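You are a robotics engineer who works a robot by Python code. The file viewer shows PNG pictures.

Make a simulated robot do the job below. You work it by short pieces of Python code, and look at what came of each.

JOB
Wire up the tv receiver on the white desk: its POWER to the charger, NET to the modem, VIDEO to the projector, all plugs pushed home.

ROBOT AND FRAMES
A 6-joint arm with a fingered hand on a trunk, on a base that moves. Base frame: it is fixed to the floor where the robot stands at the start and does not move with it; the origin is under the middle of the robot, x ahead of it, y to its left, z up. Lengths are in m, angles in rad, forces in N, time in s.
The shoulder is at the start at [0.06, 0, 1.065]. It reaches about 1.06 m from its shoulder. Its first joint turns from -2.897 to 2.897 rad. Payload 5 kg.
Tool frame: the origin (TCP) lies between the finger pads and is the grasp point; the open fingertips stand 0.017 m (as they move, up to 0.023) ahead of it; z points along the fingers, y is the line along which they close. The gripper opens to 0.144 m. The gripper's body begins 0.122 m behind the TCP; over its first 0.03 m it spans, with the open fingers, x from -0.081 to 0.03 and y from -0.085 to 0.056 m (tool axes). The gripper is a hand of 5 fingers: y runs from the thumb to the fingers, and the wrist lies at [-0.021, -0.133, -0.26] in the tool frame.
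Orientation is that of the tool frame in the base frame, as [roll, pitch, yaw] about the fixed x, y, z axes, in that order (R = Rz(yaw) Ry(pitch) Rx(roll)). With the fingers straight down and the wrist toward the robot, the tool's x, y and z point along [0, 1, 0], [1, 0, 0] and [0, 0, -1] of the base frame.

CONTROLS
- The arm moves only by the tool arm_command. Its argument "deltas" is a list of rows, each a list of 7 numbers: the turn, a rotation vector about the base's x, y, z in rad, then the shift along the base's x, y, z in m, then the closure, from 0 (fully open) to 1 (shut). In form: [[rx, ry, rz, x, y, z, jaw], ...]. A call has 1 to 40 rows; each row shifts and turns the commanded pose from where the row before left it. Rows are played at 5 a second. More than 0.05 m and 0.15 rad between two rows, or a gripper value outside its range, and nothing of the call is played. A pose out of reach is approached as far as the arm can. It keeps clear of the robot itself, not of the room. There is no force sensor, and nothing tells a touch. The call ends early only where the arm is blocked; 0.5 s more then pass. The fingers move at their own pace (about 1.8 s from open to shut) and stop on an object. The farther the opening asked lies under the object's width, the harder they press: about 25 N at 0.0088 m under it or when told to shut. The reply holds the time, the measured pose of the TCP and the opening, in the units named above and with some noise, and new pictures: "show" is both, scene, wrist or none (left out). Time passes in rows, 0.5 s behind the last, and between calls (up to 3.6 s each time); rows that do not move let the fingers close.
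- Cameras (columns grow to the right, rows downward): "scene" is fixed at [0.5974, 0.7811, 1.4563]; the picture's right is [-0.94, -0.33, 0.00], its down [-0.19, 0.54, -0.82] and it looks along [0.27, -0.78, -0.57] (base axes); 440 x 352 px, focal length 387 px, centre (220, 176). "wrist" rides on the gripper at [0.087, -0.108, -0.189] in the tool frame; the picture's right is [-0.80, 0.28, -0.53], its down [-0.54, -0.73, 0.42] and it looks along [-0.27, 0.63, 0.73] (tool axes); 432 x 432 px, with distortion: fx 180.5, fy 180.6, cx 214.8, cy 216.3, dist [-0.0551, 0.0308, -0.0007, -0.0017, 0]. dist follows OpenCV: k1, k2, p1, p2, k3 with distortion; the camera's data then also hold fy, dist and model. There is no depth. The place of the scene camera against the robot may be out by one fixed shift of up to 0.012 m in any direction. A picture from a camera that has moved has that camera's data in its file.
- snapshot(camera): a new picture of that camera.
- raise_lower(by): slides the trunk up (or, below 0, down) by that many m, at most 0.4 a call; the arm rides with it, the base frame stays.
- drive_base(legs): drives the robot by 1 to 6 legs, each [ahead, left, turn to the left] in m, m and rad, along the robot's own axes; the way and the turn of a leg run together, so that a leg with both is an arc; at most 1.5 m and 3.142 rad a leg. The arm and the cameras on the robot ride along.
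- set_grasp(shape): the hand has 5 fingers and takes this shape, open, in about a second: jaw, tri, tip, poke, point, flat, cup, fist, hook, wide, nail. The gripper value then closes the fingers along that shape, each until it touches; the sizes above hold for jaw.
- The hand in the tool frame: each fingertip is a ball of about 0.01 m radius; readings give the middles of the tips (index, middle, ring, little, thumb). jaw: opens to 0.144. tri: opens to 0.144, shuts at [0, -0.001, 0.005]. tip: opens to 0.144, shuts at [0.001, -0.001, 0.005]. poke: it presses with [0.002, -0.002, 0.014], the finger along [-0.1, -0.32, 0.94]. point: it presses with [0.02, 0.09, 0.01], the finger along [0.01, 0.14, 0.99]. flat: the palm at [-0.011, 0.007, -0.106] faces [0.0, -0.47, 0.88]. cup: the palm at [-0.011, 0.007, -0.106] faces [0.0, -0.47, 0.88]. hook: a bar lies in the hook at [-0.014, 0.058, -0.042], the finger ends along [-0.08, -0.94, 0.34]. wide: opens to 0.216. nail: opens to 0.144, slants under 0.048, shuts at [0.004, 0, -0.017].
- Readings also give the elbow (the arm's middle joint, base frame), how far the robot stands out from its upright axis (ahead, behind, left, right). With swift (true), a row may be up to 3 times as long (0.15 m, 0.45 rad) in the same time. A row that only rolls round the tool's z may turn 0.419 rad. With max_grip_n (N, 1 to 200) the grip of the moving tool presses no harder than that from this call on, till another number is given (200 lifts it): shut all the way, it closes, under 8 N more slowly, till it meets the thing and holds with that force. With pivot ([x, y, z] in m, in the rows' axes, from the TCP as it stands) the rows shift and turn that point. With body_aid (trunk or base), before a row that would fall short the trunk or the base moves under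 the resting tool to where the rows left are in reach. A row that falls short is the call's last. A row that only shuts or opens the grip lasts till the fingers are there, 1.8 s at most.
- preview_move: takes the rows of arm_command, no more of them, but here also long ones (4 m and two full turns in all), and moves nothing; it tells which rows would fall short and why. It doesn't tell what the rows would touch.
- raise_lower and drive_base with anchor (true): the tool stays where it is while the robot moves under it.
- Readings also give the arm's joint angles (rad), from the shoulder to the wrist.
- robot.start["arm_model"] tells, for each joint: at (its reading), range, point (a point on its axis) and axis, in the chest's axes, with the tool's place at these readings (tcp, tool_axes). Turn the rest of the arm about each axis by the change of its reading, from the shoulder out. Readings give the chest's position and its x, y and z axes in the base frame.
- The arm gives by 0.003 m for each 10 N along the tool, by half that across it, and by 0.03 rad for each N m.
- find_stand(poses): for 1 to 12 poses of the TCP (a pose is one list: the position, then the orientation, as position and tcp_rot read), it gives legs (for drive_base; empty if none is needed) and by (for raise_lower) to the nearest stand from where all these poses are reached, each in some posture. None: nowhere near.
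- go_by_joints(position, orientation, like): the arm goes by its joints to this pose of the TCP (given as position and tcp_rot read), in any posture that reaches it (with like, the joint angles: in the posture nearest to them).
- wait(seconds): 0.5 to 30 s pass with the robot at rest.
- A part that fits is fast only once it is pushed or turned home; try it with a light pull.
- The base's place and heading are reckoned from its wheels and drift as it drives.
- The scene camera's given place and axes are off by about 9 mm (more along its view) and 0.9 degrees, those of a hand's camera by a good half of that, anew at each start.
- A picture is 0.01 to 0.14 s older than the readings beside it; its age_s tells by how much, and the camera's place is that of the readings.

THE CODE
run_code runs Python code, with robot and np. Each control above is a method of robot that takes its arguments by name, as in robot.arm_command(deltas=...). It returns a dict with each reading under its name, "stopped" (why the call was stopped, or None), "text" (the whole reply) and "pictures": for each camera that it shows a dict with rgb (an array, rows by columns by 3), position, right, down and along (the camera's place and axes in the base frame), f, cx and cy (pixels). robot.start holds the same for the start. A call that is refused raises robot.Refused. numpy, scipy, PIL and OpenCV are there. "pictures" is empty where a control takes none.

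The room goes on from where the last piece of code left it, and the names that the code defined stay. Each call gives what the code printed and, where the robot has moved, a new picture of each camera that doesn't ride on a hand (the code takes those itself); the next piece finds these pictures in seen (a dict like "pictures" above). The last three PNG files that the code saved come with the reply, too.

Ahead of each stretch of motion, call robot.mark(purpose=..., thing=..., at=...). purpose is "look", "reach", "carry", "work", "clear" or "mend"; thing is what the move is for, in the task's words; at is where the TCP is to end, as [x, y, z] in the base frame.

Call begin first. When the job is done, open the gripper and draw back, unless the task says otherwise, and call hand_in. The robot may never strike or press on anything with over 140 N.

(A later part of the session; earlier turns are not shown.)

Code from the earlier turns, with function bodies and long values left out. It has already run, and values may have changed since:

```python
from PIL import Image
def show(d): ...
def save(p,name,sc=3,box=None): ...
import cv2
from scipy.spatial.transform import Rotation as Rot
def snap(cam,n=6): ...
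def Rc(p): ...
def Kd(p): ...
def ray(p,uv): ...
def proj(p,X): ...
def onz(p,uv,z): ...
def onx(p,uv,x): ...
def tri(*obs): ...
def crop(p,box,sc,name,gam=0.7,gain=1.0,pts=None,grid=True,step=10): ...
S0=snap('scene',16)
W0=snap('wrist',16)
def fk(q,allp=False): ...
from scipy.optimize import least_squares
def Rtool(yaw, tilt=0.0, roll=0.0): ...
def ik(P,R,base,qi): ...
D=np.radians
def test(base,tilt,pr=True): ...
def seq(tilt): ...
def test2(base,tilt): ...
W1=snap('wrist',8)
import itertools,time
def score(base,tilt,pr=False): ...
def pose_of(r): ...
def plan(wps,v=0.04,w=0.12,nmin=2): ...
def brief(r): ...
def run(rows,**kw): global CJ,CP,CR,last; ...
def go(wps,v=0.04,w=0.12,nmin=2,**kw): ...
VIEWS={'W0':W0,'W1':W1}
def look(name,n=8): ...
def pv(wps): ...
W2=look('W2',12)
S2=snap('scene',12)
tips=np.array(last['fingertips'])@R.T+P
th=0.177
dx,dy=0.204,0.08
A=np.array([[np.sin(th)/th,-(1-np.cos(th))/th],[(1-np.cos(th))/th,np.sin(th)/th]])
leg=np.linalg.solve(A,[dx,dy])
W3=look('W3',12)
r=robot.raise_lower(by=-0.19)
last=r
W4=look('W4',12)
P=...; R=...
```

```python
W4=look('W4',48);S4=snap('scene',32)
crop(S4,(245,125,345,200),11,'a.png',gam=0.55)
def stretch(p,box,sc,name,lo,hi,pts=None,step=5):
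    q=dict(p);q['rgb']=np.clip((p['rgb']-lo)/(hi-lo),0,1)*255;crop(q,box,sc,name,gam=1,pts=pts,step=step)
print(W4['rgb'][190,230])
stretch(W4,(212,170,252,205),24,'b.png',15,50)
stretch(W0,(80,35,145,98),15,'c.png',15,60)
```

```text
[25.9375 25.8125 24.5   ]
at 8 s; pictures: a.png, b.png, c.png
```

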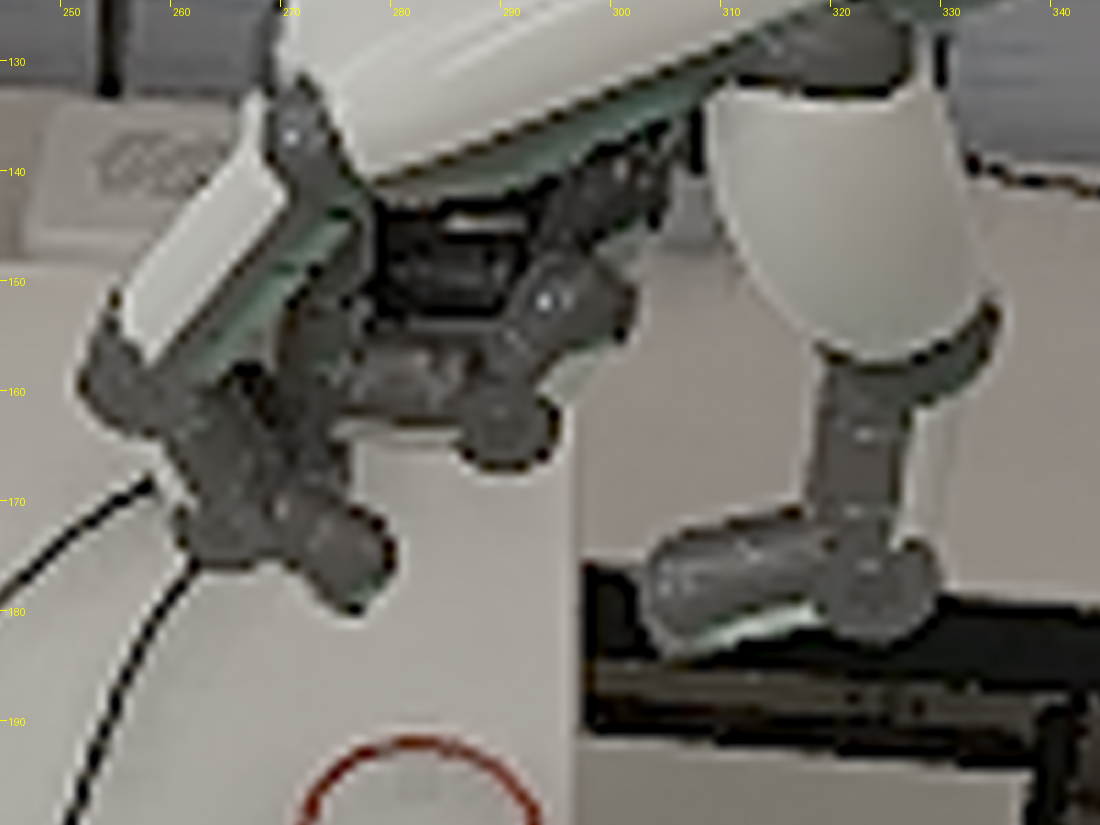

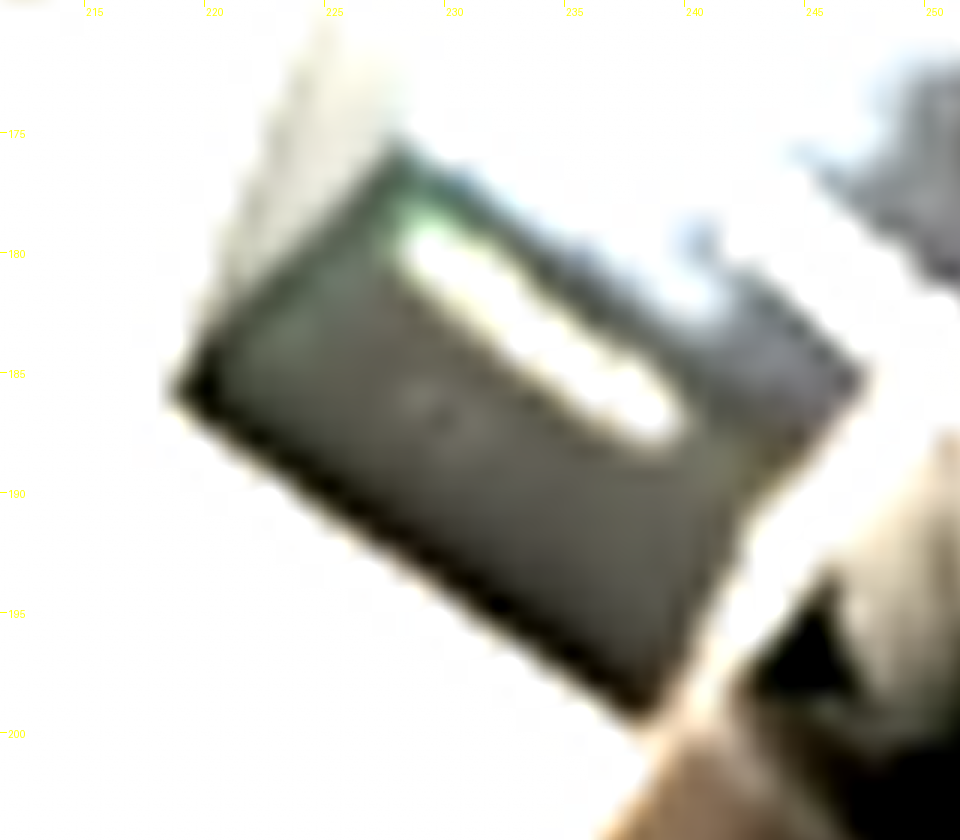

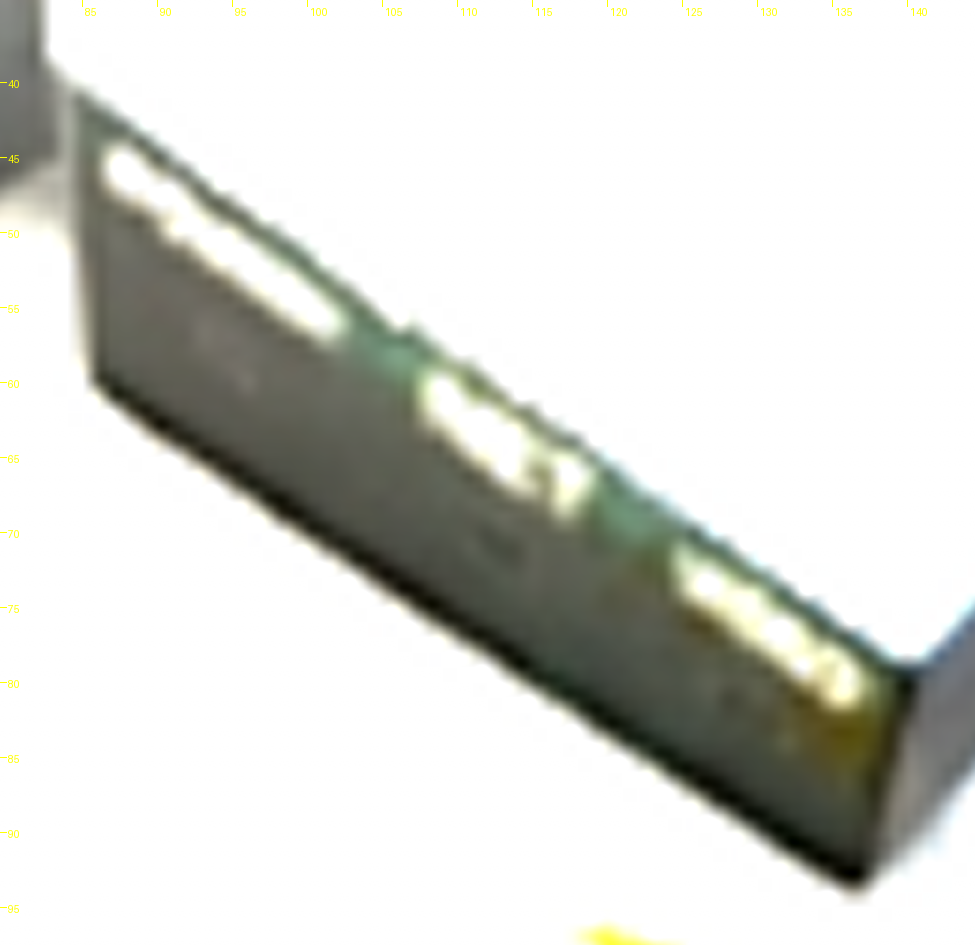

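```python
from scipy import ndimage as ndi
VIEWS['S0']=S0
def gray(p):
    if 'g' not in p: p['g']=p['rgb'].astype(float).mean(2)
    return p['g']
def blob(p,uv,rad=4,mode='dark',it=3):
    a=p['rgb'].astype(float)
    g={'dark':-a.mean(2),'light':a.mean(2),'red':(a[...,0]-a[...,1])/(a.sum(2)+30)*300,'yellow':(a[...,0]+a[...,1]-2*a[...,2])/(a.sum(2)+30)*300}[mode]
    u,v=uv
    for _ in range(it):
        x0,y0=int(round(u)),int(round(v));n=int(rad)+2
        Y,X=np.mgrid[y0-n:y0+n+1,x0-n:x0+n+1];G=g[Y,X];d=np.hypot(X-u,Y-v)
        bg=np.median(G[(d>rad)&(d<rad+1.5)]);pk=G[d<=rad].max()
        w=np.clip((G-bg)/(pk-bg)-0.35,0,0.45)*(d<=rad)
        u,v=(w*X).sum()/w.sum(),(w*Y).sum()/w.sum()
    return (round(u,2),round(v,2))
OBS={}
def ob(name,**kw):
    OBS.setdefault(name,{}).update(kw)
B=lambda v,uv,*a:blob(VIEWS[v],uv,*a)
ob('lan',W2=B('W2',(128.3,119.8),2.5),W3=B('W3',(158.5,179.2),2.2),W4=B('W4',(175,148.2),3),S0=B('S0',(123,268),3))
ob('usb',W0=B('W0',(57.7,31.7),3.5),W2=B('W2',(155.7,135.2),2.2),W3=B('W3',(184.7,195.5),2),W4=B('W4',(205.6,169.5),2.7),S0=B('S0',(139.3,233.5),2))
ob('pvid',W0=B('W0',(158.7,101),2.5),W2=B('W2',(220.8,172.2),2),S0=B('S0',(174,161.5),2))
ob('red1',W2=B('W2',(127.3,197),7,'red'),W3=B('W3',(144.5,276.3),7,'red'),W4=B('W4',(163,264),8,'red'),S0=B('S0',(268.6,253.5),7,'red'))
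ob('red2',W2=B('W2',(124.2,206.8),7,'red'),W3=B('W3',(139,290.5),7,'red'),W4=B('W4',(156.5,282),9,'red'),S0=B('S0',(286,254),7,'red'))
ob('yel1',W0=B('W0',(123.5,97.7),5,'yellow'),W2=B('W2',(197.8,175.3),4.5,'yellow'),W3=B('W3',(224.5,241),4.5,'yellow'),S0=B('S0',(189,187.5),4.5,'yellow'))
ob('yel2',W0=B('W0',(125,105.5),5,'yellow'),W2=B('W2',(199.8,183),4.5,'yellow'),W3=B('W3',(226,250.7),4.5,'yellow'),S0=B('S0',(202.5,185),4.5,'yellow'))
ob('blk1',W0=B('W0',(146,153.5),5),S0=B('S0',(261.5,164.5),5))
ob('blk2',W0=B('W0',(138,159.3),5),S0=B('S0',(273.5,167.5),5))
for k,v in OBS.items():print(k,v)
crop(W3,(0,0,432,432),2.4,'a.png',step=20)
crop(W2,(30,60,260,280),4.6,'b.png',step=10)
```

```text
lan {'W2': (np.float64(128.35), np.float64(120.11)), 'W3': (np.float64(158.3), np.float64(179.47)), 'W4': (np.float64(175.08), np.float64(148.26)), 'S0': (np.float64(123.42), np.float64(267.98))}
usb {'W0': (np.float64(58.02), np.float64(31.84)), 'W2': (np.float64(155.74), np.float64(135.46)), 'W3': (np.float64(184.45), np.float64(195.93)), 'W4': (np.float64(205.76), np.float64(169.86)), 'S0': (np.float64(139.63), np.float64(233.56))}
pvid {'W0': (np.float64(158.93), np.float64(101.5)), 'W2': (np.float64(220.94), np.float64(172.48)), 'S0': (np.float64(174.0), np.float64(161.5))}
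red1 {'W2': (np.float64(128.09), np.float64(197.82)), 'W3': (np.float64(145.33), np.float64(277.12)), 'W4': (np.float64(163.68), np.float64(264.5)), 'S0': (np.float64(268.54), np.float64(252.86))}
red2 {'W2': (np.float64(124.55), np.float64(207.73)), 'W3': (np.float64(140.14), np.float64(291.42)), 'W4': (np.float64(157.78), np.float64(282.64)), 'S0': (np.float64(286.0), np.float64(252.48))}
yel1 {'W0': (np.float64(123.64), np.float64(99.05)), 'W2': (np.float64(197.78), np.float64(175.91)), 'W3': (np.float64(224.44), np.float64(241.4)), 'S0': (np.float64(189.55), np.float64(189.07))}
yel2 {'W0': (np.float64(124.48), np.float64(105.7)), 'W2': (np.float64(199.99), np.float64(183.47)), 'W3': (np.float64(226.04), np.float64(251.4)), 'S0': (np.float64(202.7), np.float64(186.01))}
blk1 {'W0': (np.float64(146.04), np.float64(154.81)), 'S0': (np.float64(261.4), np.float64(164.92))}
blk2 {'W0': (np.float64(138.03), np.float64(160.53)), 'S0': (np.float64(273.4), np.float64(167.96))}
at 8 s; pictures: a.png, b.png
```

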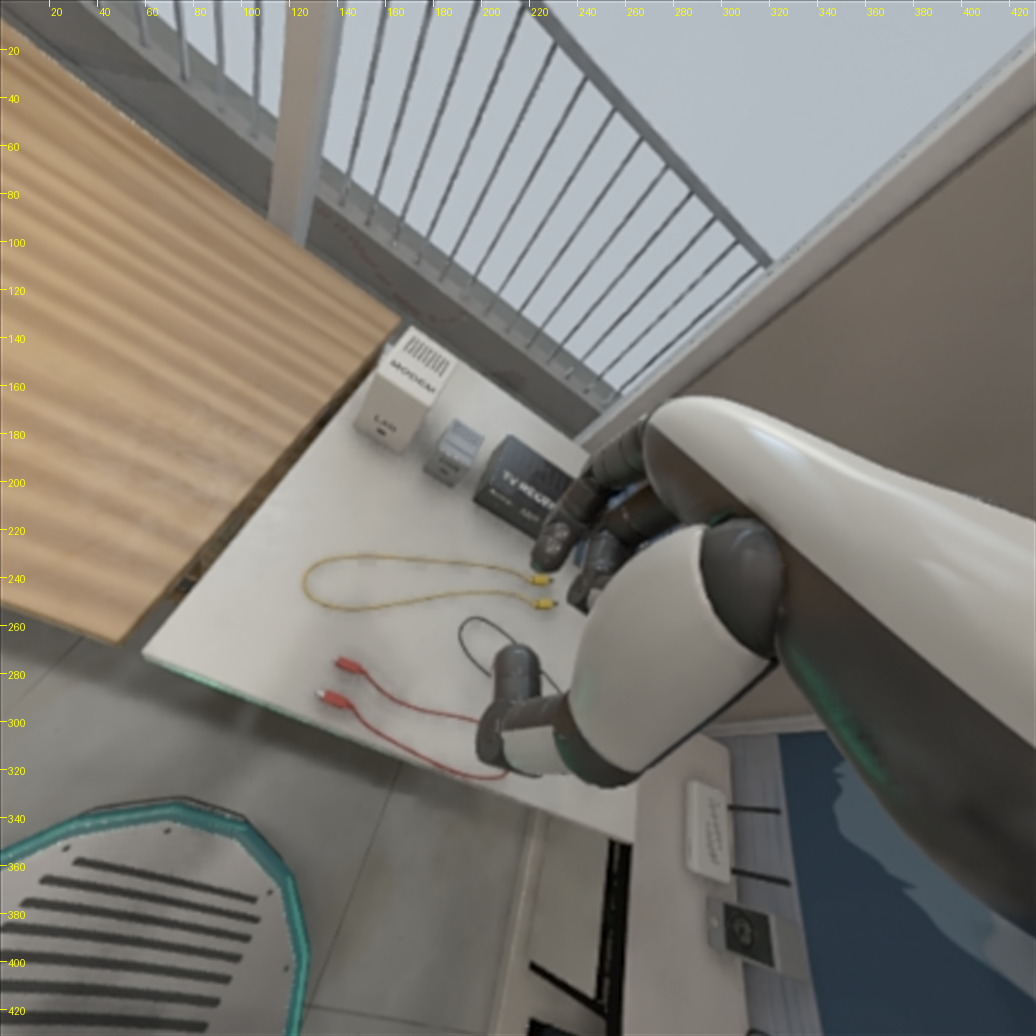

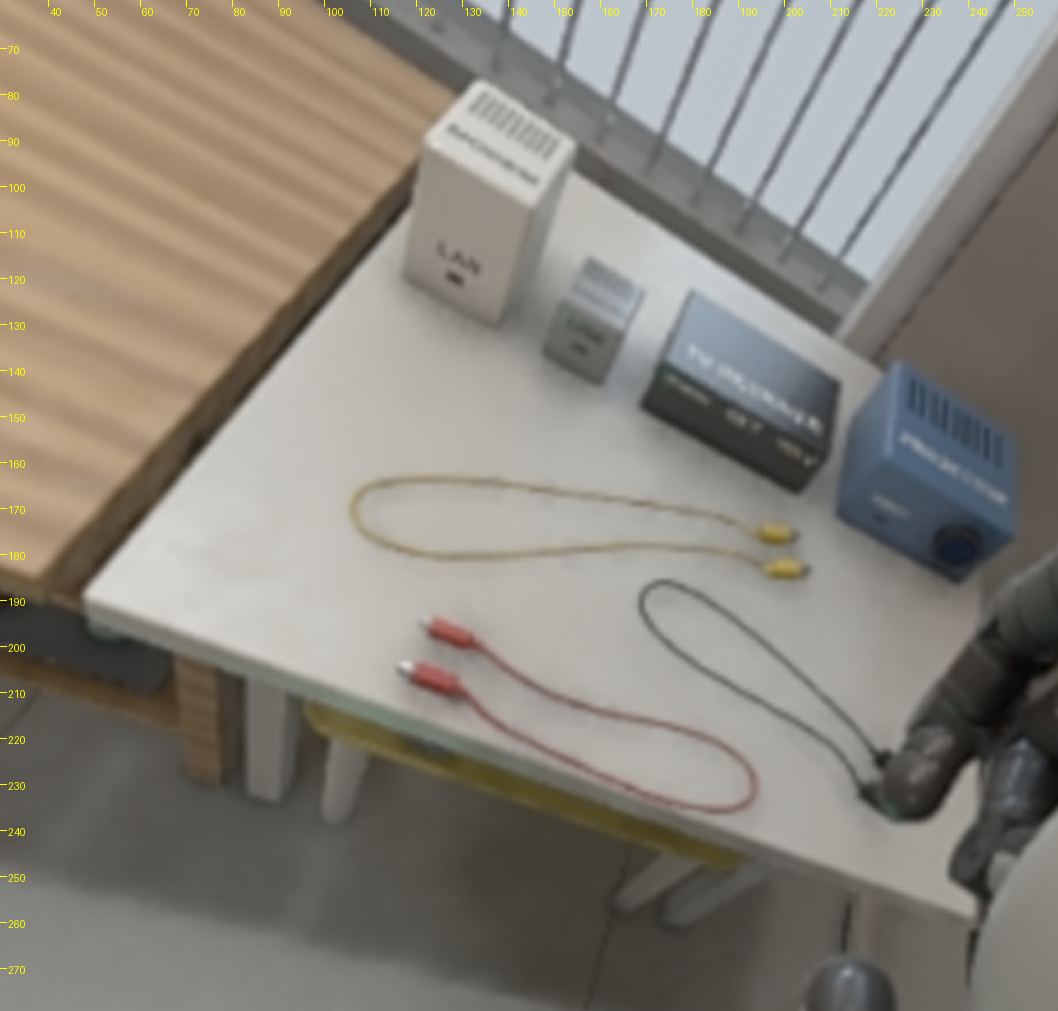

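```python
from scipy.sparse import lil_matrix
for p in VIEWS.values(): p.setdefault('stand',1)
for k in ('W0','W1','W2'): VIEWS[k]['stand']=0
CUR=1
ob('wallplug',W0=B('W0',(289.5,310.5),6),W2=B('W2',(320.5,330),6),S0=B('S0',(337.7,102),5))
ob('cap',W0=B('W0',(197.5,393),7,'yellow'),W2=B('W2',(259.5,401),6,'yellow'),S0=B('S0',(408,174.3),5,'yellow'))
ob('dNR',W0=(165.5,197.5),W3=(263.3,350),W4=(304.3,356),S0=(296.3,152.3))
ob('dFR',W0=(203,101.5),S0=(105.5,137.3))
ob('dNL',W2=(47.3,188.5),W3=(58.5,271.3),W4=(47.8,252),S0=(296.3,330.3))
ob('spk',W3=(309,385.5),W4=(343,398.5),S0=(303.3,133))
SIG={k:0.35 for k in OBS}; SIG.update(dNR=0.8,dFR=0.8,dNL=0.8,spk=1.5,wallplug=1.0,cap=0.8,red1=0.5,red2=0.5,yel1=0.5,yel2=0.5)
# nominal camera in tool
Xs=[(pose_of(p['read'])[1].T@(p['position']-pose_of(p['read'])[0]),pose_of(p['read'])[1].T@Rc(p)) for k,p in VIEWS.items() if 'read' in p]
TC=np.mean([x[0] for x in Xs],0);RC=Rot.from_matrix([x[1] for x in Xs]).mean().as_matrix()
CAL={'he':np.zeros(6),'sc':np.zeros(6),'st':{0:np.zeros(3)},'dv':{}};LM={}
def campose(name,cal=None,p=None):
    cal=cal or CAL;p=p or VIEWS[name];R=p.get('R0');
    if R is None: R=p['R0']=Rc(p)
    t=np.array(p['position'],float)
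    if name[0]=='S':
        return Rot.from_rotvec(cal['sc'][:3]).as_matrix()@R,t+cal['sc'][3:]
    Rt=R@RC.T
    t=t+Rt@cal['he'][3:];R=Rt@Rot.from_rotvec(cal['he'][:3]).as_matrix()@RC
    d=cal['dv'].get(name)
    if d is not None: R=Rot.from_rotvec(d[:3]).as_matrix()@R;t=t+d[3:]
    s=p.get('stand',CUR)
    if s!=CUR:
        a=cal['st'][s];Rz=Rot.from_rotvec([0,0,a[2]]).as_matrix();R=Rz@R;t=Rz@t+[a[0],a[1],0]
    return R,t
def pj(p,R,t,X):
    Xc=(np.atleast_2d(X)-t)@R;x=Xc[:,0]/Xc[:,2];y=Xc[:,1]/Xc[:,2]
    if 'dist' in p:
        k1,k2,p1,p2,k3=p['dist'];r2=x*x+y*y;f=1+k1*r2+k2*r2*r2
        x,y=x*f+2*p1*x*y+p2*(r2+2*x*x),y*f+p1*(r2+2*y*y)+2*p2*x*y
    return np.c_[p['f']*x+p['cx'],p.get('fy',p['f'])*y+p['cy']]
def V(name):
    p=dict(VIEWS[name]);R,t=campose(name);p.update(position=t,right=R[:,0],down=R[:,1],along=R[:,2]);return p
EXTRA=[]   # functions (cal,L)->residuals
def BA(pr=True):
    names=[k for k in OBS if len(OBS[k])>=2];vs=sorted({v for k in names for v in OBS[k]});ws=[v for v in vs if v[0]!='S'];sts=sorted(CAL['st'])
    for k in names:
        if k not in LM: LM[k]=tri(*[(V(v),uv) for v,uv in OBS[k].items()])[0]
    x0=np.r_[CAL['he'],CAL['sc'],np.ravel([CAL['st'][s] for s in sts]),np.ravel([CAL['dv'].get(v,np.zeros(6)) for v in ws]),np.ravel([LM[k] for k in names])]
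    per={v:([i for i,k in enumerate(names) if v in OBS[k]]) for v in vs}
    uv={v:np.array([OBS[names[i]][v][:2] for i in per[v]],float) for v in vs}
    sg={v:np.array([(OBS[names[i]][v][2] if len(OBS[names[i]][v])>2 else SIG.get(names[i],0.25)) for i in per[v]])[:,None] for v in vs}
    def un(x):
        n=12+3*len(sts);cal={'he':x[:6],'sc':x[6:12],'st':{s:x[12+3*i:15+3*i] for i,s in enumerate(sts)},'dv':{v:x[n+6*i:n+6*i+6] for i,v in enumerate(ws)}}
        return cal,x[n+6*len(ws):].reshape(-1,3)
    def f(x):
        cal,L=un(x);out=[]
        for v in vs:
            R,t=campose(v,cal);out.append(((pj(VIEWS[v],R,t,L[per[v]])-uv[v])/sg[v]).ravel())
        out+=[cal['he']/np.r_[[0.008]*3,[0.004]*3],cal['sc']/np.r_[[0.02]*3,[0.015]*3]]
        out+=[cal['st'][s]/[0.008,0.008,0.015] for s in sts]+[cal['dv'][v]/DVS for v in ws]
        Ld=dict(zip(names,L))
        out+=[np.atleast_1d(e(cal,Ld)) for e in EXTRA]
        return np.concatenate(out)
    s=least_squares(f,x0,loss='soft_l1',f_scale=1.5,x_scale=0.001,max_nfev=30)
    cal,L=un(s.x);CAL['he']=cal['he'];CAL['sc']=cal['sc'];CAL['st'].update(cal['st']);CAL['dv'].update(cal['dv']);LM.update(dict(zip(names,L)))
    C=np.linalg.pinv(s.jac.T@s.jac);sd=np.sqrt(np.diag(C));global LSD;LSD=dict(zip(names,sd[-3*len(names):].reshape(-1,3)))
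    if pr:
        print('cost',s.cost,'n',len(s.fun));print('he',(CAL['he']*1000).round(1),'+-',(sd[:6]*1000).round(1));print('sc',(CAL['sc']*1000).round(1));print('st',{k:(v*1000).round(1) for k,v in CAL['st'].items()})
        for v in ws: print('dv',v,(CAL['dv'][v]*1000).round(1))
def report(keys=None):
    for k in keys or LM:
        if k in OBS and k in LM: print(k,LM[k].round(4),(LSD.get(k,np.zeros(3))*1000).round(1),{v:tuple((proj(V(v),LM[k])[0]-np.array(uv[:2])).round(1).tolist()) for v,uv in OBS[k].items()})
DVS=np.r_[[0.0012]*3,[0.0004]*3]
EXTRA=[lambda c,L:np.array([L['dNR'][2]-L['dNL'][2],L['dFR'][2]-L['dNR'][2]])/0.002,
       lambda c,L:np.array([L['red1'][2]-L['red2'][2],L['yel1'][2]-L['yel2'][2],L['blk1'][2]-L['blk2'][2],L['red1'][2]-L['yel1'][2],L['red1'][2]-L['blk1'][2]])/0.002]
BA();report()
```

```text
cost 7.82208339666756 n 148
he [-1.6  1.   1.4 -0.4  0.9 -0.5] +- [3.9 2.8 4.4 3.9 4.  3.9]
sc [ 15.3  -4.4  14.4 -11.9   5.1  -7.2]
st {0: array([ 1. , -5. ,  5.9])}
dv W0 [ 0.   0.3  0.1 -0.   0.  -0. ]
dv W2 [-0.1 -0.5  0.1  0.  -0.   0.1]
dv W3 [-0.3  0.1 -0.4  0.  -0.1 -0. ]
dv W4 [ 0.3  0.1  0.2 -0.   0.1  0. ]
lan [0.9896 0.3186 0.7931] [5.  4.5 4.9] {'W2': (0.1, -0.1), 'W3': (0.1, 0.1), 'W4': (-0.1, -0.0), 'S0': (0.0, 0.0)}
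usb [1.0114 0.2099 0.7919] [4.8 4.7 4.8] {'W0': (-0.0, -0.0), 'W2': (-0.0, -0.0), 'W3': (0.2, 0.1), 'W4': (-0.1, -0.0), 'S0': (-0.0, 0.0)}
pvid [ 1.0729 -0.1107  0.7911] [5.  5.2 5. ] {'W0': (-0.1, 0.2), 'W2': (-0.1, -0.1), 'S0': (-0.1, -0.2)}
red1 [0.7035 0.1432 0.7679] [4.4 4.2 4.8] {'W2': (-0.1, -0.1), 'W3': (0.2, 0.0), 'W4': (-0.0, -0.3), 'S0': (0.4, -0.1)}
red2 [0.6651 0.1315 0.7694] [4.3 4.2 5. ] {'W2': (0.2, 0.1), 'W3': (0.1, 0.1), 'W4': (0.0, -0.1), 'S0': (0.0, 0.4)}
yel1 [ 0.9836 -0.025   0.7673] [4.8 4.9 4.8] {'W0': (0.0, -0.4), 'W2': (0.1, 0.1), 'W3': (-0.2, 0.2), 'S0': (-0.0, -0.2)}
yel2 [ 0.9516 -0.0488  0.7684] [4.8 4.9 4.9] {'W0': (-0.1, 0.3), 'W2': (0.2, -0.1), 'W3': (-0.1, -0.3), 'S0': (0.0, 0.1)}
blk1 [ 0.8183 -0.2135  0.7687] [4.8 4.7 4.7] {'W0': (0.0, 0.0), 'S0': (-0.0, 0.1)}
blk2 [ 0.7784 -0.2094  0.7688] [4.8 4.6 4.7] {'W0': (0.0, -0.0), 'S0': (0.0, 0.0)}
wallplug [ 0.6552 -1.0295  0.6577] [ 8.9 16.4 11.7] {'W0': (-0.4, 0.2), 'W2': (0.3, 0.0), 'S0': (-0.2, -0.1)}
cap [ 0.2946 -0.8095  0.4604] [ 7.1  9.8 11.2] {'W0': (-0.0, 0.2), 'W2': (0.0, -0.2), 'S0': (-0.1, -0.0)}
dNR [ 0.7298 -0.34    0.7584] [5.  5.4 4.9] {'W0': (0.7, -0.7), 'W3': (-0.4, -0.3), 'W4': (0.0, 0.5), 'S0': (0.2, 0.4)}
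dFR [ 1.398  -0.2137  0.7589] [7.3 7.1 5.2] {'W0': (0.4, 0.0), 'S0': (0.0, 0.5)}
dNL [0.6044 0.3168 0.7582] [4.4 4.3 4.9] {'W2': (-0.4, 0.4), 'W3': (-0.0, -0.2), 'W4': (-0.1, 0.2), 'S0': (-0.5, -0.4)}
spk [ 0.7823 -0.8908  0.5392] [12.5 53.1 32.8] {'W3': (-0.5, 0.8), 'W4': (-0.1, -0.3), 'S0': (-0.4, -0.6)}
at 8 s; pictures: none, as the robot has not moved
```

```python
def toolcam(cal=None):
    cal=cal or CAL
    return Rot.from_rotvec(cal['he'][:3]).as_matrix()@RC,TC+cal['he'][3:]
def tipcircles(p,which=(0,4),rad=0.01):
    R,t=toolcam();out=[]
    for i in which:
        c=np.array(p['read']['fingertips'][i]);d=(c-t)/np.linalg.norm(c-t);a=np.cross(d,[0,0,1]);a/=np.linalg.norm(a);b=np.cross(d,a)
        out.append(pj(p,R,t,np.array([c]+[c+rad*(np.cos(s)*a+np.sin(s)*b) for s in np.linspace(0,2*np.pi,20,endpoint=False)])))
    return np.vstack(out)
def montage(files,name,horiz=True):
    ims=[Image.open(f) for f in files]
    W=sum(i.width for i in ims) if horiz else max(i.width for i in ims);H=max(i.height for i in ims) if horiz else sum(i.height for i in ims)
    M=Image.new('RGB',(W,H));o=0
    for i in ims:
        M.paste(i,(o,0) if horiz else (0,o));o+=i.width if horiz else i.height
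    import os
    for f in files: os.remove(f)
    M.save(name)
crop(W0,(205,190,265,240),10,'t1.png',gam=0.55,pts=tipcircles(W0,(0,1,2)));crop(W0,(165,305,215,355),10,'t2.png',gam=0.55,pts=tipcircles(W0));montage(['t1.png','t2.png'],'a.png')
crop(W1,(205,195,255,245),10,'t1.png',gam=0.55,pts=tipcircles(W1));crop(W1,(165,305,215,355),10,'t2.png',gam=0.55,pts=tipcircles(W1));montage(['t1.png','t2.png'],'b.png')
crop(W4,(195,210,250,300),11,'c.png',gam=0.55,pts=tipcircles(W4))
```

```text
at 8 s; pictures: a.png, b.png, c.png
```

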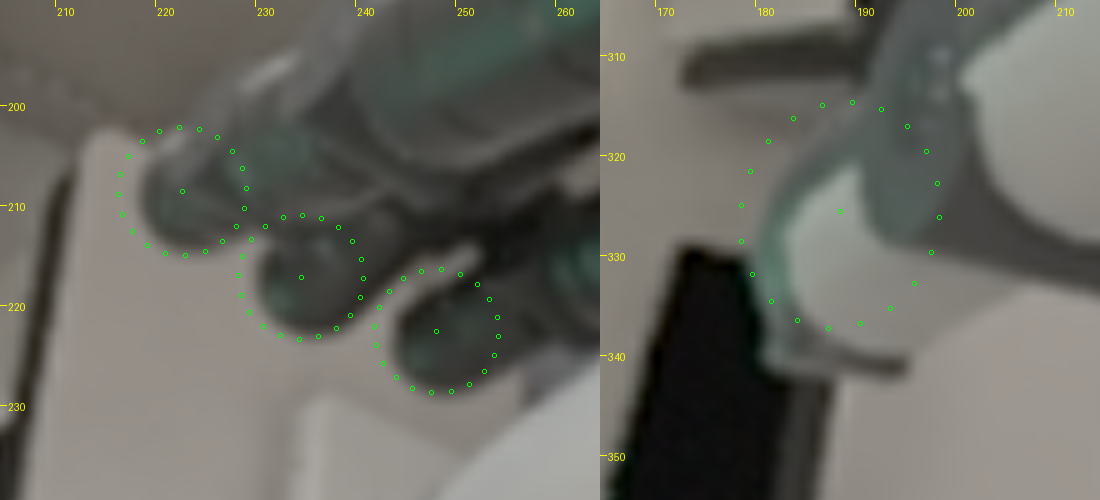

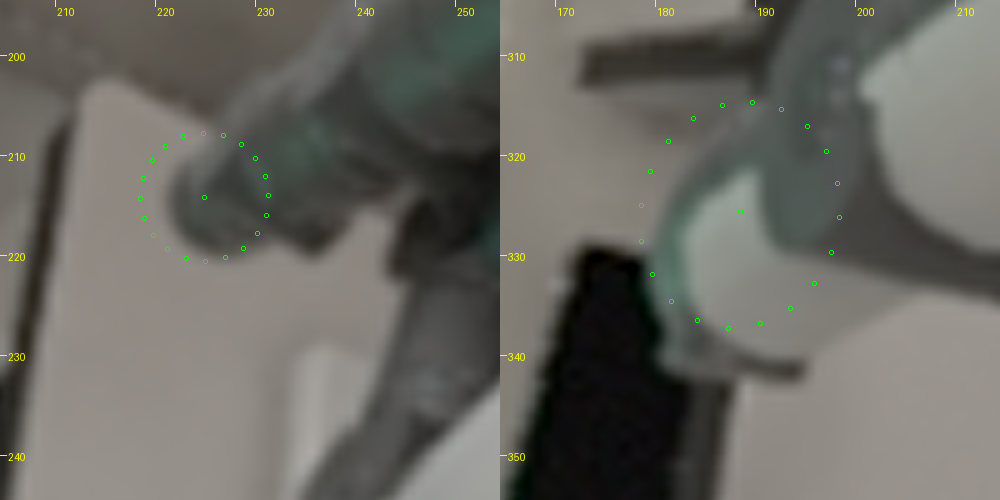

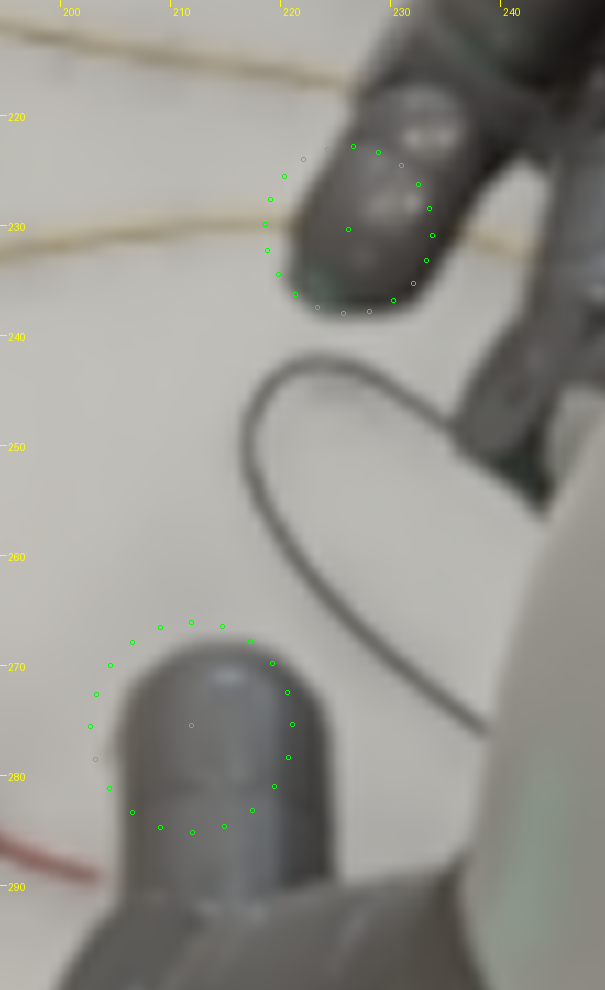

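```python
TIPOBS=[(W0['read']['fingertips'][0],(223.8,209.2),0.8),(W0['read']['fingertips'][1],(235.6,217.3),0.8),(W0['read']['fingertips'][2],(249.3,223.3),0.8),
 (W1['read']['fingertips'][0],(226.5,214.6),0.8),(W4['read']['fingertips'][0],(227.2,231.2),0.8),(W4['read']['fingertips'][4],(214.6,277.5),0.8),(W1['read']['fingertips'][4],(190,329.5),1.5)]
def tipres(c,L):
    R,t=toolcam(c);return ((pj(W0,R,t,np.array([a[0] for a in TIPOBS]))-np.array([a[1] for a in TIPOBS]))/np.array([a[2] for a in TIPOBS])[:,None]).ravel()
EXTRA.append(tipres);BA();report(['red1','red2','lan','usb','dNR','dNL']);print(tipres(CAL,None).round(1))
FACES=[((1,0,0),[1,3,7,5]),((-1,0,0),[0,4,6,2]),((0,1,0),[2,6,7,3]),((0,-1,0),[0,1,5,4]),((0,0,1),[4,5,7,6]),((0,0,-1),[0,2,3,1])]
def boxpts(b):
    return np.array([[b[i&1],b[2+((i>>1)&1)],b[4+((i>>2)&1)]] for i in range(8)],float)
SS=3
def cover(poly,GX,GY):
    a=0.5*np.sum(poly[:,0]*np.roll(poly[:,1],-1)-np.roll(poly[:,0],-1)*poly[:,1]);sg=1 if a>0 else -1
    ds=[]
    for i in range(4):
        e=poly[(i+1)%4]-poly[i];e=e/(np.hypot(*e)+1e-9)
        ds.append(np.clip(0.5+sg*(e[0]*(GY-poly[i,1])-e[1]*(GX-poly[i,0]))*SS,0,1))
    return np.clip(ds[0]+ds[2]-1,0,1)*np.clip(ds[1]+ds[3]-1,0,1)
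def plugboxes(d):
    L,W,H,l,w,h,lb,wb=d
    return [(-L-lb,-L,-wb/2,wb/2,-wb/2,wb/2),(-L,0,-W/2,W/2,-H/2,H/2),(0,l,-w/2,w/2,-h/2,h/2)]
def layers(p,Rc_,tc,Rp,tp,boxes,roi):
    x0,y0,x1,y1=roi;gx=x0+(np.arange((x1-x0)*SS)+0.5)/SS-0.5;gy=y0+(np.arange((y1-y0)*SS)+0.5)/SS-0.5;GX,GY=np.meshgrid(gx,gy)
    cl=Rp.T@(tc-tp);order=sorted(range(len(boxes)),key=lambda i:-max(boxes[i][0]-cl[0],cl[0]-boxes[i][1],0))
    out=np.zeros((len(boxes)*6,)+GX.shape,np.float32);vis=np.zeros(len(boxes)*6,bool)
    for i in order:
        c=boxpts(boxes[i]);uv=pj(p,Rc_,tc,c@Rp.T+tp);tot=0;new=[]
        for j,(n,ix) in enumerate(FACES):
            if np.dot(n,cl-c[ix[0]])>0:
                cv=cover(uv[ix],GX,GY);new.append((i*6+j,cv));tot=tot+cv
        out[vis]*=1-np.clip(tot,0,1)
        for k,cv in new: out[k]=cv;vis[k]=True
    return out[vis],np.nonzero(vis)[0]
def down(a,sig,sharp=0):
    b=cv2.GaussianBlur(a,(0,0),sig*SS)
    if sharp: b=b+sharp*(b-cv2.GaussianBlur(b,(0,0),1.0*SS))
    return cv2.resize(b,(a.shape[1]//SS,a.shape[0]//SS),interpolation=cv2.INTER_AREA)
PSF={'W':(0.75,0),'S':(0.35,0.6)}
def photo(p,Rc_,tc,Rp,tp,boxes,roi,mask,psf,full=False,extra=None):
    x0,y0,x1,y1=roi;Ls,ids=layers(p,Rc_,tc,Rp,tp,boxes,roi)
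    F=[down(a,*psf) for a in Ls];bg=1-np.sum(F,0);Y,X=np.mgrid[-1:1:(y1-y0)*1j,-1:1:(x1-x0)*1j]
    Bs=[bg,bg*X,bg*Y,bg*X*X,bg*Y*Y,bg*X*Y]
    if extra is not None: Bs+=[bg*e for e in extra]
    A=np.array(F+Bs).reshape(len(F)+len(Bs),-1).T;I=p['rgb'][y0:y1,x0:x1].reshape(-1,3).astype(float);m=mask.ravel()
    Am=A*m[:,None];Im=I*m[:,None]
    # weak pull of each face colour to the mean of its box
    G=[]
    for a in range(len(ids)):
        same=[b for b in range(len(ids)) if ids[b]//6==ids[a]//6];g=np.zeros(A.shape[1]);g[same]=-1/len(same);g[a]+=1;G.append(0.12*g)
    G=np.array(G);c=np.linalg.solve(Am.T@Am+G.T@G+1e-6*np.eye(A.shape[1]),Am.T@Im)
    if full: return (A@c).reshape(y1-y0,x1-x0,3),I.reshape(y1-y0,x1-x0,3),dict(zip(ids,c.round(0).tolist()))
    return np.r_[(Am@c-Im).ravel(),np.linalg.norm(G@c)]
def mkroi(p,Rc_,tc,Rp,tp,d,grow=3.0,xmin=None):
    bs=plugboxes(d);c=np.vstack([boxpts(b) for b in bs]);uv=pj(p,Rc_,tc,c@Rp.T+tp)
    roi=(int(uv[:,0].min()-grow-4),int(uv[:,1].min()-grow-4),int(uv[:,0].max()+grow+5),int(uv[:,1].max()+grow+5))
    c2=c.copy();c2[:,0]=np.maximum(c2[:,0],-d[0]-0.001 if xmin is None else xmin);uv=pj(p,Rc_,tc,c2@Rp.T+tp)
    hull=cv2.convexHull(uv.astype(np.float32));Y,X=np.mgrid[roi[1]:roi[3],roi[0]:roi[2]]
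    dist=np.array([[cv2.pointPolygonTest(hull,(float(x),float(y)),True) for x,y in zip(a,b)] for a,b in zip(X,Y)])
    return roi,(dist>-grow).astype(float)
def Rp_(yaw,pitch=0,roll=0): return Rot.from_euler('xyz',[roll,-pitch,yaw]).as_matrix()
def fitplug(views,t0,yaw0,d0,free=(0,1,2,3,4,5),name=None,zfix=None,shift=0.3,dsig=0.003,grow=3.0,rounds=2,masks={}):
    d0=np.array(d0,float);free=list(free);cams={v:campose(v) for v in views}
    x=np.r_[t0,yaw0*0.02,d0[free],np.zeros(2*len(views))]*1000
    def un(x):
        d=d0.copy();d[free]=x[4:4+len(free)]/1000;t=x[:3]/1000
        if zfix is not None: t=np.array([t[0],t[1],zfix+d[2]/2])
        return t,x[3]/20,d,x[4+len(free):].reshape(-1,2)
    def pv_(v,s):
        p=dict(VIEWS[v]);p['cx']=p['cx']+s[0];p['cy']=p['cy']+s[1];return p
    for it in range(rounds):
        t,yaw,d,sh=un(x);ro={v:mkroi(pv_(v,s),*cams[v],Rp_(yaw),t,d,grow) for v,s in zip(views,sh)}
        for v in masks:
            roi,m=ro[v];ro[v]=(roi,m*masks[v][roi[1]:roi[3],roi[0]:roi[2]])
        def f(x):
            t,yaw,d,sh=un(x);out=[photo(pv_(v,s),*cams[v],Rp_(yaw),t,plugboxes(d),*ro[v],PSF[v[0]])/(12 if v[0]=='W' else 25) for v,s in zip(views,sh)]
            return np.concatenate(out+[sh.ravel()/shift,(d-d0)[free]/dsig,[(x[2]/1000-t[2])*1000]])
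        def jac(x):
            f0=f(x);return np.array([(f(x+0.05*e)-f0)/0.05 for e in np.eye(len(x))]).T
        s=least_squares(f,x,jac=jac,max_nfev=12,xtol=1e-6,ftol=1e-3);x=s.x
    t,yaw,d,sh=un(x);sd=np.sqrt(np.diag(np.linalg.pinv(s.jac.T@s.jac)))
    print('front',t.round(4),'yaw',round(np.degrees(yaw),1),'dims mm',(d*1000).round(1),'bottom',round(t[2]-d[2]/2,4),'shifts',sh.round(2).tolist(),'cost',round(s.cost,1),'sd',sd[:4+len(free)].round(2))
    if name:
        ims=[]
        for v,s_ in zip(views,sh):
            M,I,c=photo(pv_(v,s_),*cams[v],Rp_(yaw),t,plugboxes(d),*ro[v],PSF[v[0]],True);m=ro[v][1][...,None]
            ims.append(np.vstack([I,M*m+I*(1-m)*0.5]))
        H=max(i.shape[0] for i in ims);im=np.hstack([np.pad(i,((0,H-i.shape[0]),(0,1),(0,0))) for i in ims]);sc=min(14,1400//im.shape[1])
        Image.fromarray((np.clip(im/255,0,1)**0.7*255).astype(np.uint8)).resize((im.shape[1]*sc,im.shape[0]*sc),Image.BICUBIC).save(name)
    return t,yaw,d
f=np.array([np.cos(D(98)),np.sin(D(98)),0]);t0=time.time()
R1=fitplug(['W2','W3','W4','S0'],LM['red1']+0.015*f,D(98),np.array([26,12,10,8,8,3,8,6])/1000,name='a.png')
R2=fitplug(['W2','W3','W4','S0'],LM['red2']+0.015*f,D(98),np.array([28,15,11,12,12,4.5,8,7])/1000,name='b.png');print(time.time()-t0)
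```

```text
cost 9.806206475108825 n 162
he [-2.4  0.8  3.   0.9  3.1  2.6] +- [3.7 2.7 3.9 1.2 1.2 1.7]
sc [15.5 -4.7 13.1 -9.2  6.6 -9.6]
st {0: array([ 0.4, -4.3,  5.8])}
dv W0 [ 0.   0.4  0.1 -0.   0.  -0. ]
dv W2 [-0.1 -0.6  0.1  0.  -0.   0.1]
dv W3 [-0.3  0.2 -0.4  0.  -0.1 -0. ]
dv W4 [ 0.3 -0.   0.2  0.   0.1  0. ]
red1 [0.7057 0.1445 0.7652] [1.9 1.4 2.9] {'W2': (-0.1, -0.1), 'W3': (0.2, 0.1), 'W4': (0.0, -0.3), 'S0': (0.4, -0.1)}
red2 [0.6672 0.1329 0.7667] [1.9 1.4 3.2] {'W2': (0.2, 0.1), 'W3': (0.1, 0.2), 'W4': (0.0, -0.1), 'S0': (0.0, 0.4)}
lan [0.9922 0.3195 0.7903] [3.1 1.7 3. ] {'W2': (0.1, -0.1), 'W3': (0.1, 0.1), 'W4': (-0.1, -0.0), 'S0': (0.0, 0.0)}
usb [1.0139 0.2107 0.7891] [2.9 1.9 2.8] {'W0': (-0.1, -0.0), 'W2': (0.0, 0.0), 'W3': (0.2, 0.1), 'W4': (-0.0, -0.0), 'S0': (-0.0, 0.0)}
dNR [ 0.7313 -0.3387  0.7557] [2.9 3.3 3. ] {'W0': (0.7, -0.7), 'W3': (-0.4, -0.3), 'W4': (0.1, 0.5), 'S0': (0.3, 0.4)}
dNL [0.6069 0.3182 0.7554] [2.  1.8 3.1] {'W2': (-0.3, 0.4), 'W3': (-0.1, -0.2), 'W4': (-0.1, 0.2), 'S0': (-0.5, -0.4)}
[ 0.2 -0.1  0.4  0.6  0.3 -0.1 -0.4  0.2  0.6  0.1 -1.2 -0.2  0.1 -0.6]
front [0.7026 0.1598 0.7634] yaw 100.6 dims mm [28.3 10.2  9.9  6.9  2.8  7.4  8.   6. ] bottom 0.7585 shifts [[0.15, -0.1], [0.14, 0.11], [0.12, 0.16], [-0.33, 0.33]] cost 205.4 sd [0.4  0.42 0.93 0.11 0.3  0.2  0.56 0.42 0.54 0.92]
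front [0.6646 0.1496 0.7635] yaw 100.6 dims mm [30.1 11.2 11.9  9.1  4.4  9.6  8.   7. ] bottom 0.7576 shifts [[0.21, -0.26], [0.05, 0.3], [-0.1, 0.31], [0.12, 0.09]] cost 328.3 sd [0.13 0.38 0.71 0.07 0.25 0.15 0.54 0.3  0.21 0.67]
23.862664461135864
at 8 s; pictures: a.png, b.png
```

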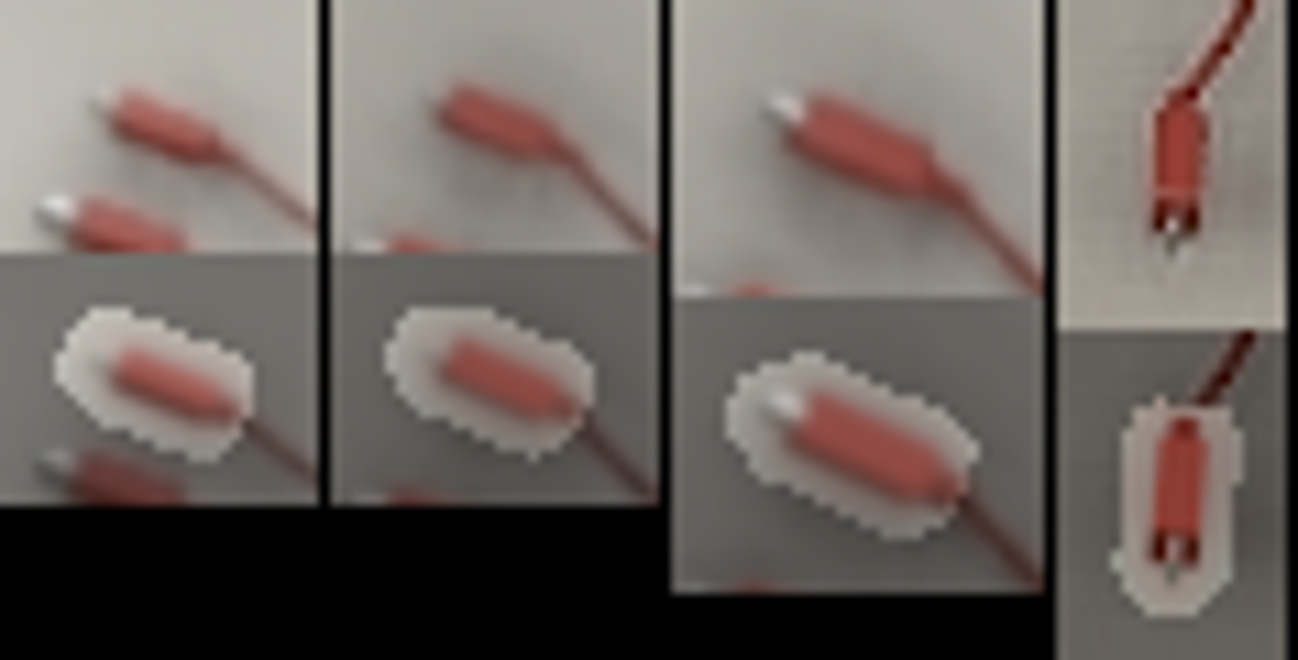

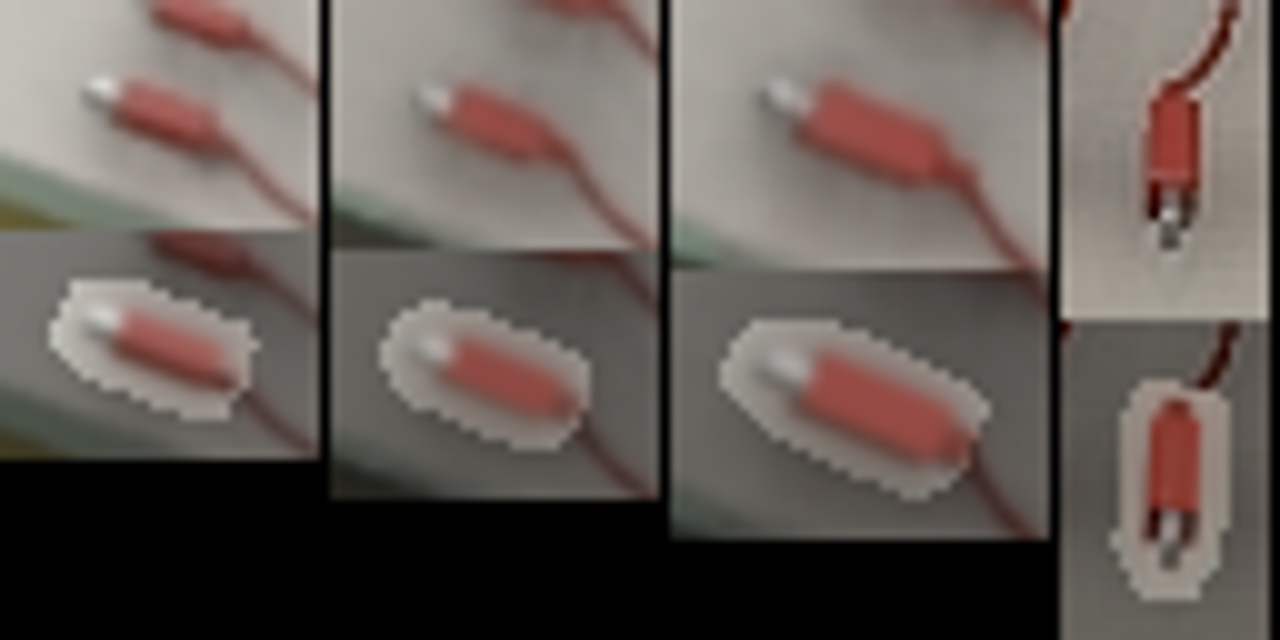

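```python
robot.mark(purpose='reach',thing='POWER lead plug',at=[0.700,0.135,0.83])
last=robot.set_grasp(shape='tip');print(last['fingertips'],last['position'],last['tcp_rot'])
def tool_of(name):
    p=VIEWS[name];R=Rc(p)@RC.T;return np.array(p['position'])-R@TC,R
print(tool_of('W4')[0],Rot.from_matrix(tool_of('W4')[1]).as_euler('xyz'))
CP=(np.array(last['position'])+tool_of('W4')[0]+np.array(W4['read']['position']))/3;CR=Rot.from_matrix([pose_of(last)[1],tool_of('W4')[1],pose_of(W4['read'])[1]]).mean().as_matrix();CJ=0
rows=plan([((0.703,0.135,0.825),Rtool(D(100),D(25)),0.80)],v=0.018)
print(len(rows),robot.preview_move(deltas=rows)['text'])
```

```text
[[0.0003, 0.0787, 0.0049], [-0.0136, -0.0052, -0.0669], [-0.0346, -0.0102, -0.0787], [-0.052, -0.0118, -0.0878], [0.0013, -0.0818, 0.0026]] [0.6748, 0.1243, 0.9678] [3.141, 0.001, 1.713]
[0.67534853 0.12389669 0.96828212] [3.14110997e+00 2.99336632e-04 1.71282732e+00]
10 every row is in reach
fingertips at the last pose, as now bent (base frame): [[0.781, 0.15, 0.821], [0.705, 0.094, 0.88], [0.704, 0.069, 0.881], [0.706, 0.049, 0.882], [0.622, 0.122, 0.822]]
at 9 s; pictures: scene
```

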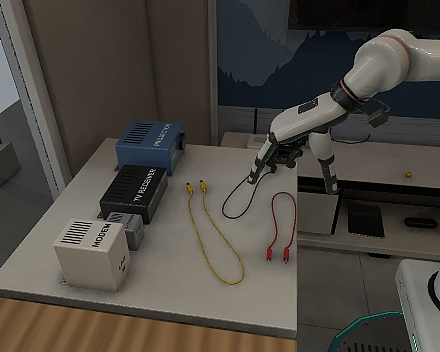

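```python
robot.mark(purpose='reach',thing='POWER lead plug',at=[0.711,0.105,0.815])
r=go([((0.711,0.105,0.815),Rtool(D(100),D(25)),0.80)],v=0.018)
W5=look('W5',24);S5=snap('scene',16)
crop(W5,(0,0,432,432),2.4,'a.png',step=20)
c=proj(V('W5'),(LM['red1']+LM['red2'])/2)[0].astype(int)
crop(W5,(c[0]-35,c[1]-35,c[0]+35,c[1]+35),14,'b.png',gam=0.8,step=5)
crop(S5,(235,170,325,280),9,'c.png',gam=0.6)
```

```text
t 12.1 stop None pos [0.7112 0.1063 0.8154] err mm [0.2 1.3 0.4] rot err [ 0.003  -0.0018 -0.0004] open 0.0321
  idx [0.0009, 0.0218, 0.0055] thumb [0.0003, -0.0264, 0.0036] q [0.553, -0.059, 0.0, 2.279, 0.777, 0.923, -1.354] chest [0.2007, 0.0795, 0.9025]
at 12 s; pictures: scene, a.png, b.png, c.png
```

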